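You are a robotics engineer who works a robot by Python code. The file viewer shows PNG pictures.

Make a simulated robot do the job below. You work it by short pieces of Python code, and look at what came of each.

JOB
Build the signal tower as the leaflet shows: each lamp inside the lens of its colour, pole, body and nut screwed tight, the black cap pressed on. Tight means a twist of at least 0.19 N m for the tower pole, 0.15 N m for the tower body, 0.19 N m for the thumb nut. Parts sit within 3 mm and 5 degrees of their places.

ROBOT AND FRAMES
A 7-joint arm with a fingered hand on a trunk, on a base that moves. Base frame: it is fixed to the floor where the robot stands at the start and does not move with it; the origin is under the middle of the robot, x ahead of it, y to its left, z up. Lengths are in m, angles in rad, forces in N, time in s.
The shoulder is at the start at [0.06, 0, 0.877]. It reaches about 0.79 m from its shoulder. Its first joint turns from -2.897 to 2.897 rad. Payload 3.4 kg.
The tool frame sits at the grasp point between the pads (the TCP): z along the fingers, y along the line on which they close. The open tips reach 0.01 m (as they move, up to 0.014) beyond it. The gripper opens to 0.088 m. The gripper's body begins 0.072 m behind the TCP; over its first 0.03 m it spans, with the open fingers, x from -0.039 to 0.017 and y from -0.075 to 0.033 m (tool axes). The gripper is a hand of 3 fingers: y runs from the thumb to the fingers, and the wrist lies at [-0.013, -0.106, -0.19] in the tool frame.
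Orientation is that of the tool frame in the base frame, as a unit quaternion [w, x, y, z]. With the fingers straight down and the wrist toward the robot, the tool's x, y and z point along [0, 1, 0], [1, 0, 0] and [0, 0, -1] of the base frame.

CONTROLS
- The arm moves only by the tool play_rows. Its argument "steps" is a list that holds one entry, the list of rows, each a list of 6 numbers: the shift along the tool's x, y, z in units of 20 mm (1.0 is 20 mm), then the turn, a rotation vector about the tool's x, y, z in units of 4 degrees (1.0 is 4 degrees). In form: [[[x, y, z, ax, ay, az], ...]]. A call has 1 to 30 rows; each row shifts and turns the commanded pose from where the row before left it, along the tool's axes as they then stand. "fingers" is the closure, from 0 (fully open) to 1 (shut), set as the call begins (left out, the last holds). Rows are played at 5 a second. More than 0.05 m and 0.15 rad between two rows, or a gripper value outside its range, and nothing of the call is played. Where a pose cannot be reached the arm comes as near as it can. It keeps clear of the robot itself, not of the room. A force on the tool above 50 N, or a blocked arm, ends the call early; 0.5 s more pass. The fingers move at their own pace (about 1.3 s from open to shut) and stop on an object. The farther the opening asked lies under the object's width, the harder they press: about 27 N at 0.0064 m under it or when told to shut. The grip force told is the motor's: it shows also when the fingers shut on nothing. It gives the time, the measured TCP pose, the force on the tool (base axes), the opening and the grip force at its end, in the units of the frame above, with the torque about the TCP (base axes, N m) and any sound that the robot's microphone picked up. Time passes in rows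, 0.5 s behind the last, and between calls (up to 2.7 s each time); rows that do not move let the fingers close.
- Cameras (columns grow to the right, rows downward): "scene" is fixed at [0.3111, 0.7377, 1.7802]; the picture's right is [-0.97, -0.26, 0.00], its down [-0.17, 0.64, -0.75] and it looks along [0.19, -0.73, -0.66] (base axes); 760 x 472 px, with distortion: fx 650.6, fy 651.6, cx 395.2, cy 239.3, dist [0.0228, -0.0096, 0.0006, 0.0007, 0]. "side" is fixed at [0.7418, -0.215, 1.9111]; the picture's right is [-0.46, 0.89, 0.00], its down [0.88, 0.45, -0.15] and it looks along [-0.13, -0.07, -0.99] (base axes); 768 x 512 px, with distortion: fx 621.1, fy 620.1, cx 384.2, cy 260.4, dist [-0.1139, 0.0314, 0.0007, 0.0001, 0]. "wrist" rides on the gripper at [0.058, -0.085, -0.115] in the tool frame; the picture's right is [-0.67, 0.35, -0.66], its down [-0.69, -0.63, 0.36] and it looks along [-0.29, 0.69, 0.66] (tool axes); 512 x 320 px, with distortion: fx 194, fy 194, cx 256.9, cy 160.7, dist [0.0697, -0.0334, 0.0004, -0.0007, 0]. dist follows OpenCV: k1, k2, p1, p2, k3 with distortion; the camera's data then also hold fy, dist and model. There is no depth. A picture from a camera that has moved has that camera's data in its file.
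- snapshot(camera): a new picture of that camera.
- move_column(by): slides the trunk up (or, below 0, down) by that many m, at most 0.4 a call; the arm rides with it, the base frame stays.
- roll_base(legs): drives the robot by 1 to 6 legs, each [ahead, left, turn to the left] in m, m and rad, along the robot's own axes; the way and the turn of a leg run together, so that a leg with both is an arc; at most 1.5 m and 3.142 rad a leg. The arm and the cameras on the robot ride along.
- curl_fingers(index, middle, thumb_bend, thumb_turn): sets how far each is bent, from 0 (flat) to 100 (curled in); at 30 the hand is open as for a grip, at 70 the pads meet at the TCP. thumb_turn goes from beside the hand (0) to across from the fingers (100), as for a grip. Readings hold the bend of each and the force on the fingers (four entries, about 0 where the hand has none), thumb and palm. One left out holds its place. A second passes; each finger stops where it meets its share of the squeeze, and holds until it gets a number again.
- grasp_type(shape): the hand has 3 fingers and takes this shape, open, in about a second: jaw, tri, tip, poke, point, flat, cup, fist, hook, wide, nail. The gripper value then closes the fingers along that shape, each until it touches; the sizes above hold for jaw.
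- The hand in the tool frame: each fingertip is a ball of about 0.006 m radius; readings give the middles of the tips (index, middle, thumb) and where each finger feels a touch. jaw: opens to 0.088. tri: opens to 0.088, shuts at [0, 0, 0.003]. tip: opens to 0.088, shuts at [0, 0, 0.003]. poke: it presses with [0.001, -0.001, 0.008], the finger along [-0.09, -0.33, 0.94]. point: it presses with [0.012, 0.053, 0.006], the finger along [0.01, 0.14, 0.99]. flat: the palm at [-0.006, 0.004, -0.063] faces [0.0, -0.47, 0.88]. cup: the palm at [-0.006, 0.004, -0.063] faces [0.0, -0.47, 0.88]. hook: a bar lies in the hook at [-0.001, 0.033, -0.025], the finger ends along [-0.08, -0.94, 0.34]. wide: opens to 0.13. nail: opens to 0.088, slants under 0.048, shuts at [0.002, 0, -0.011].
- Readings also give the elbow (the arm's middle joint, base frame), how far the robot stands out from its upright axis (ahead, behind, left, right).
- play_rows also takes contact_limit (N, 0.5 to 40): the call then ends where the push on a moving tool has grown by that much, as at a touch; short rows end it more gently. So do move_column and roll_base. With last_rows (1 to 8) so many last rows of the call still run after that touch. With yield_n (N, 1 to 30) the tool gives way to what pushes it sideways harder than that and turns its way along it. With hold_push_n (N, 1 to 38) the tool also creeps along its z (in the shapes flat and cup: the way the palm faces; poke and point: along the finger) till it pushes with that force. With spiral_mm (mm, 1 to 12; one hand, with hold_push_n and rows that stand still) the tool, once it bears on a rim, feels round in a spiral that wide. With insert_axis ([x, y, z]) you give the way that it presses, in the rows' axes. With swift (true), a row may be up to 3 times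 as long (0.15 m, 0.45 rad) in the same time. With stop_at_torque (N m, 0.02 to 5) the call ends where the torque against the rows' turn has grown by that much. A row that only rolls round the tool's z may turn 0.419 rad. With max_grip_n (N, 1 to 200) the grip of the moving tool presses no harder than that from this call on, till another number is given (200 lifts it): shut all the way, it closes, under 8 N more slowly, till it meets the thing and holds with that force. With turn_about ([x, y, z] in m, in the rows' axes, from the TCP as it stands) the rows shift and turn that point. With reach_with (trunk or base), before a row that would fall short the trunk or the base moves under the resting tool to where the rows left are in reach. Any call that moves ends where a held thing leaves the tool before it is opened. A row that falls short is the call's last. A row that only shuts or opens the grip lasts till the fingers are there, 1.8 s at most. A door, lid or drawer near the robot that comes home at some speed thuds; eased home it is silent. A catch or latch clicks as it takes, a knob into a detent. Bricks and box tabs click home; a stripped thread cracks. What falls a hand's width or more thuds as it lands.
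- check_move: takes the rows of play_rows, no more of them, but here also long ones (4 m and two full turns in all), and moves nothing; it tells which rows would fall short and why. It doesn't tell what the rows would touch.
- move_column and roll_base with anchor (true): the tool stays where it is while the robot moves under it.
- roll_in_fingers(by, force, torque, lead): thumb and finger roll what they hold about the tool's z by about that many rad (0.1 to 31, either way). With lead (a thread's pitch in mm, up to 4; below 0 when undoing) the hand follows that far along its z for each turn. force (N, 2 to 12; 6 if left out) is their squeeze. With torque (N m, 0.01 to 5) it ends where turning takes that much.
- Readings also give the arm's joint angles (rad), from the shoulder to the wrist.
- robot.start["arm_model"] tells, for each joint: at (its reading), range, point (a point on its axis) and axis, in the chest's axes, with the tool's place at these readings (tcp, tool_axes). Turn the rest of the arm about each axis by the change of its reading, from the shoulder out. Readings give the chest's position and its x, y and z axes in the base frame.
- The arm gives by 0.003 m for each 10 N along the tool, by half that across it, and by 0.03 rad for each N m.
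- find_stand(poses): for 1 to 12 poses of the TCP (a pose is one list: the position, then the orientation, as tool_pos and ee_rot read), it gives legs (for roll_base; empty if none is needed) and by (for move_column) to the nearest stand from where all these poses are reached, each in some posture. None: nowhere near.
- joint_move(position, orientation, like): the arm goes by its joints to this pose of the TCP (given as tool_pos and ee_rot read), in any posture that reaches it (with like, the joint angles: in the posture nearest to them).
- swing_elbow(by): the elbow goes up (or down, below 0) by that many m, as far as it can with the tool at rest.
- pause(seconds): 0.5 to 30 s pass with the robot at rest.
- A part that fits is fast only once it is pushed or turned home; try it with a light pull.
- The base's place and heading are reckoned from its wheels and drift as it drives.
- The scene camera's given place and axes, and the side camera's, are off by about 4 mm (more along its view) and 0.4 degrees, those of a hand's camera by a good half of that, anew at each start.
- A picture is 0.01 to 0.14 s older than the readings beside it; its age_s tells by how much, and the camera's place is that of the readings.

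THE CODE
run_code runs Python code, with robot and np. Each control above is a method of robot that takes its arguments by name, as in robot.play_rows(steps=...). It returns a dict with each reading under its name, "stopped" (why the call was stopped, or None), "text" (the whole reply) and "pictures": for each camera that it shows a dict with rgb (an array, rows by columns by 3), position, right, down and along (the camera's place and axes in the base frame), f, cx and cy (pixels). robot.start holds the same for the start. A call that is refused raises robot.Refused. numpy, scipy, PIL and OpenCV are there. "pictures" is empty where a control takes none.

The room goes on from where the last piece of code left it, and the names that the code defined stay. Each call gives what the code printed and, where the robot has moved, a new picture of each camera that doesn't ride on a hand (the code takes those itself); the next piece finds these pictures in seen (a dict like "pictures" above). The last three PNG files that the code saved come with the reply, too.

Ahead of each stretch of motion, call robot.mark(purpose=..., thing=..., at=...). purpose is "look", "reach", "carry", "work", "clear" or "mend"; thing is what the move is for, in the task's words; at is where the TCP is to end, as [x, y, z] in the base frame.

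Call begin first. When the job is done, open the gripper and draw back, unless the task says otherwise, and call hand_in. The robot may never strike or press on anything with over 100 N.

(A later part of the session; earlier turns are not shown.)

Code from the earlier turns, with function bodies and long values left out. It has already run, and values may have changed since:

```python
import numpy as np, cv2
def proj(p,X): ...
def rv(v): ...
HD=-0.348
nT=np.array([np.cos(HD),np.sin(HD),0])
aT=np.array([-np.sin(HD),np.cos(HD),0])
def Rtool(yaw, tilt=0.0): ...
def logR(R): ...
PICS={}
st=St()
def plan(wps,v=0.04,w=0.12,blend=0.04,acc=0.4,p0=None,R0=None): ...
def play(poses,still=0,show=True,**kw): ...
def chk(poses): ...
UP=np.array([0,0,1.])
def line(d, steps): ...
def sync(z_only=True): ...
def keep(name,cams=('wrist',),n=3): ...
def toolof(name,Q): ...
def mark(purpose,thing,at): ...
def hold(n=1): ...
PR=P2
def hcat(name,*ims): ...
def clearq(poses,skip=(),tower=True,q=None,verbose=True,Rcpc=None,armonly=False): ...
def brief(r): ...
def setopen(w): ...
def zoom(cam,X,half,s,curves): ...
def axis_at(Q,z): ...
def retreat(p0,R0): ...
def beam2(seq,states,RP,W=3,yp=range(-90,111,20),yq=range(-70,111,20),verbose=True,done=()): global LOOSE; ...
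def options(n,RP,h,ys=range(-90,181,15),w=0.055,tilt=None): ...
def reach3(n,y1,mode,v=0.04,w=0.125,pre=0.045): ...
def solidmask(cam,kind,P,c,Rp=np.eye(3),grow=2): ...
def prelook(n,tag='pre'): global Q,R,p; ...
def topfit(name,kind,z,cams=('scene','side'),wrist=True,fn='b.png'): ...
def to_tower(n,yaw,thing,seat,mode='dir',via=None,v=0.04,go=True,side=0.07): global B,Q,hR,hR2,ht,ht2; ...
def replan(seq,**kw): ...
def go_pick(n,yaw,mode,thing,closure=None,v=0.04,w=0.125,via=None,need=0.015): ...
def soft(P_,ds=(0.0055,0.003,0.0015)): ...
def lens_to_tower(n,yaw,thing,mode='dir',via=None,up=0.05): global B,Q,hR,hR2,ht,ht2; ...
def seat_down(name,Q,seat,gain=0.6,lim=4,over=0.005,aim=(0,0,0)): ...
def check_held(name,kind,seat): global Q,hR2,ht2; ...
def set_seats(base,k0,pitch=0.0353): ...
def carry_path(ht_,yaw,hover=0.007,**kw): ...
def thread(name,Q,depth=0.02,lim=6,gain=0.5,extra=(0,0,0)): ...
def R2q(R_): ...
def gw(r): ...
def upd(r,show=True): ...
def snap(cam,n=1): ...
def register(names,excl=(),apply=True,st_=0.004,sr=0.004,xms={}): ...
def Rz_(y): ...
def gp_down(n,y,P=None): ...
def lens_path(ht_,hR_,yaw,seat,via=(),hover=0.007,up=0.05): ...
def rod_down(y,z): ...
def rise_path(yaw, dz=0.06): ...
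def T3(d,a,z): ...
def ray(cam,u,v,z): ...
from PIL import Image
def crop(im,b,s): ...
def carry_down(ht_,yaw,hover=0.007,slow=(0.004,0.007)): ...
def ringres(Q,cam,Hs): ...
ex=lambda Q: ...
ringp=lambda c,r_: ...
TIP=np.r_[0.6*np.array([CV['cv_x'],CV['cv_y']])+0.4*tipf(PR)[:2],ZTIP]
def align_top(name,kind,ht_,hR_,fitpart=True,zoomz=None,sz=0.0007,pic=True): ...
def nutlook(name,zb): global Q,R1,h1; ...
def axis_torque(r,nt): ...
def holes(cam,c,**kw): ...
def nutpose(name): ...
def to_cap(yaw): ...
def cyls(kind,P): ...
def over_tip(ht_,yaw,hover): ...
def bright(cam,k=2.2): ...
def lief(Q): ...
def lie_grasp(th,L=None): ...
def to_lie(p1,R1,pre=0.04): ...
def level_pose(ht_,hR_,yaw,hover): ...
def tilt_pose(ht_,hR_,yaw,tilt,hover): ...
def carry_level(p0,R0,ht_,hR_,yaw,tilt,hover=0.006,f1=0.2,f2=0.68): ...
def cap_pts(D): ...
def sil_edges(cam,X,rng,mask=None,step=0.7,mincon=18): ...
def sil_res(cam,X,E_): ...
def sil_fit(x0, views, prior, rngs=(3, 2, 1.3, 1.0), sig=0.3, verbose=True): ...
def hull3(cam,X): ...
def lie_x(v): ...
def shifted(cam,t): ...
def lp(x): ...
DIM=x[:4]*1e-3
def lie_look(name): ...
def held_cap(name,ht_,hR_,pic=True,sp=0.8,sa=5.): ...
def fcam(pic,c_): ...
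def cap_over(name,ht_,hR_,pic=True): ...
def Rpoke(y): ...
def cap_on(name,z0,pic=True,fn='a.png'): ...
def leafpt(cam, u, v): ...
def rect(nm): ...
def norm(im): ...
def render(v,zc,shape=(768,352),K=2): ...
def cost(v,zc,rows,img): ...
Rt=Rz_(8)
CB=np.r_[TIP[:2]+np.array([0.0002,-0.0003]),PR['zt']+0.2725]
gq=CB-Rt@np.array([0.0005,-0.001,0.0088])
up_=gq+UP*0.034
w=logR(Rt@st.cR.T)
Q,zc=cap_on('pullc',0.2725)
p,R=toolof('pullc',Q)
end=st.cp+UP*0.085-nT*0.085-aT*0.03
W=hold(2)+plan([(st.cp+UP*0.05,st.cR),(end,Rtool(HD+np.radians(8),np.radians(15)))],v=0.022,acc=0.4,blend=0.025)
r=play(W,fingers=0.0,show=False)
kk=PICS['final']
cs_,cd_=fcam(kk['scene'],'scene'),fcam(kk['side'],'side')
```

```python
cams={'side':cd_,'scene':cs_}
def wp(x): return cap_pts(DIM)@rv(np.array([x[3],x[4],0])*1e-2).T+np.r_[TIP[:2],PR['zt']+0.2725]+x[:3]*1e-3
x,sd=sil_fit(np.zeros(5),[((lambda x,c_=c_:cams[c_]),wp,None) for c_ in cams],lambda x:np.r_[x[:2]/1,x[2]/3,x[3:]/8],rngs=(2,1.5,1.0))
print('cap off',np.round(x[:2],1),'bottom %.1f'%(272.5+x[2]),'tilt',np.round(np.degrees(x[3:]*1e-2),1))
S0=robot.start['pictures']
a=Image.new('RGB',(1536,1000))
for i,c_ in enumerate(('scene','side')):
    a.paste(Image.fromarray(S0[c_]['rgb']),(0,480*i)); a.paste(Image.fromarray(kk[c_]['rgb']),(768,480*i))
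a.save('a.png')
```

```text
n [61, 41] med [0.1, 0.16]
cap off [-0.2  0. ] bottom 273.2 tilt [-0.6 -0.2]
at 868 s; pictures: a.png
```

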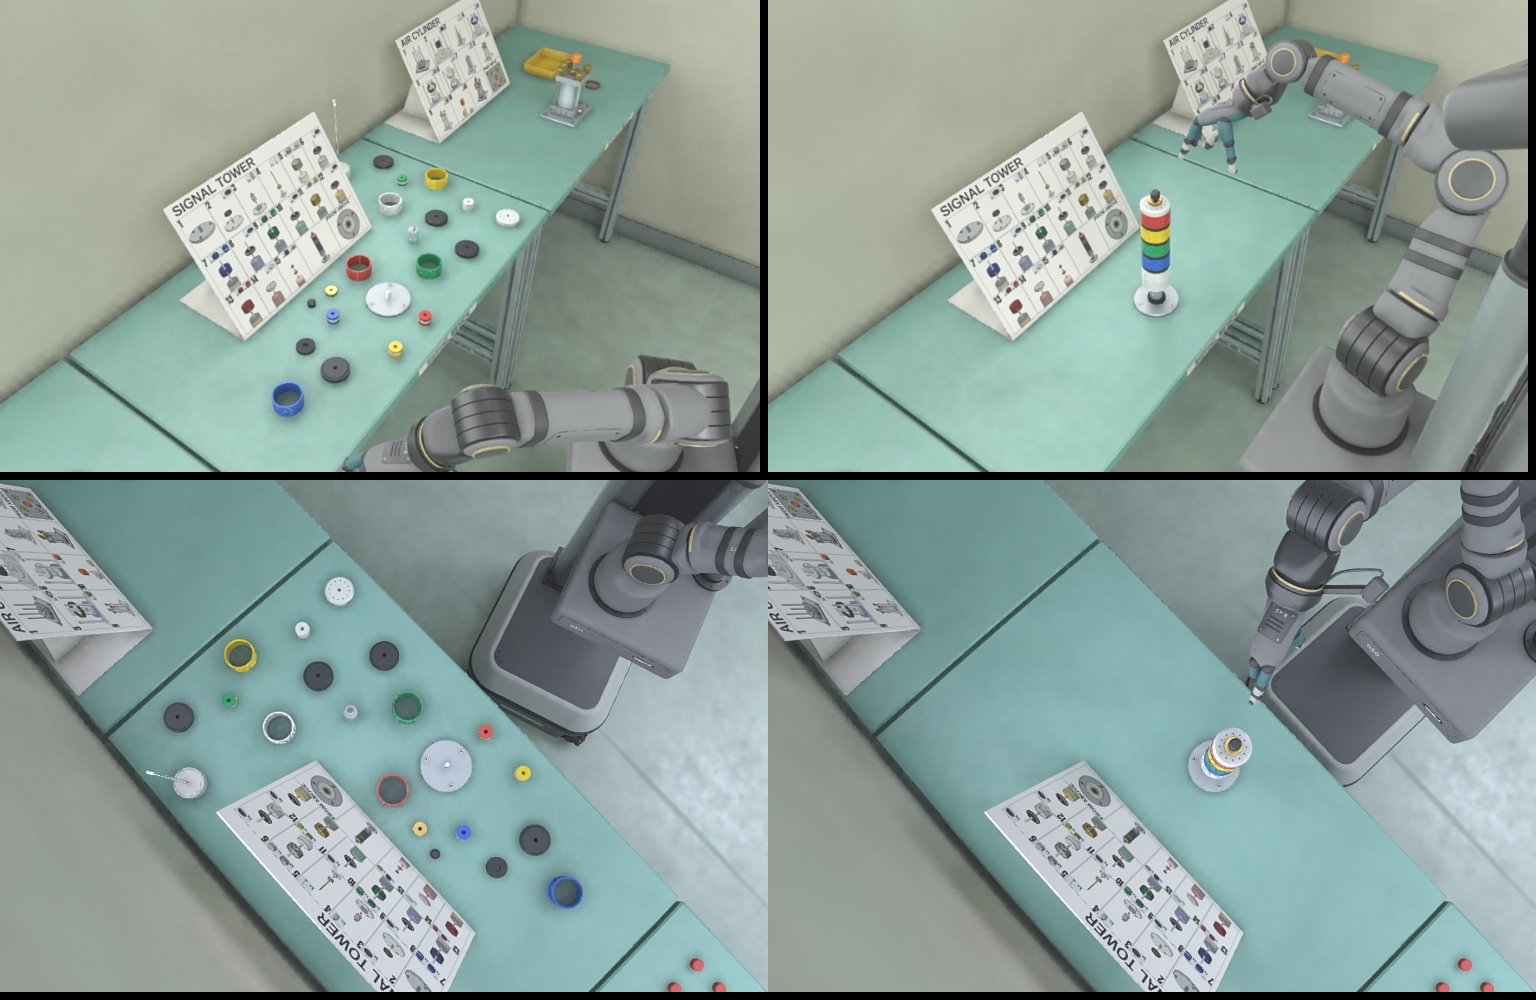

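```python
for nm in ('capfree','pulla','pullb','final'):
    cam=fcam(PICS[nm]['scene'],'scene'); f_=lambda x:cap_pts(DIM)+np.r_[TIP[:2],PR['zt']+0.2725]+np.array([x[0],-0.1,x[1]])*1e-3
    x,sd=sil_fit(np.zeros(2),[(lambda x:cam,f_,None)],lambda x:x/3,rngs=(2,1.5,1.0),verbose=False)
    u,v=proj(cam,np.r_[TIP[:2],PR['zt']+0.284])[0]; i,j=int(round(v)),int(round(u)); col=cam['rgb'][i-7:i+3,j-1:j+2].astype(float).mean((1,2)); col=(col-col[-3:].mean())/(col[:2].mean()-col[-3:].mean())
    print(nm,np.round(x,2),np.round(sd,2),'top edge px %.2f'%col.sum())
```

```text
capfree [0.1  0.47] [0.22 0.3 ] top edge px 4.62
pulla [0.   0.44] [0.22 0.3 ] top edge px 4.61
pullb [0.07 0.33] [0.22 0.3 ] top edge px 4.40
final [0.02 0.47] [0.22 0.3 ] top edge px 4.59
at 868 s; pictures: none, as the robot has not moved
```

Request:
hand_in()

```text
Handed in.
```

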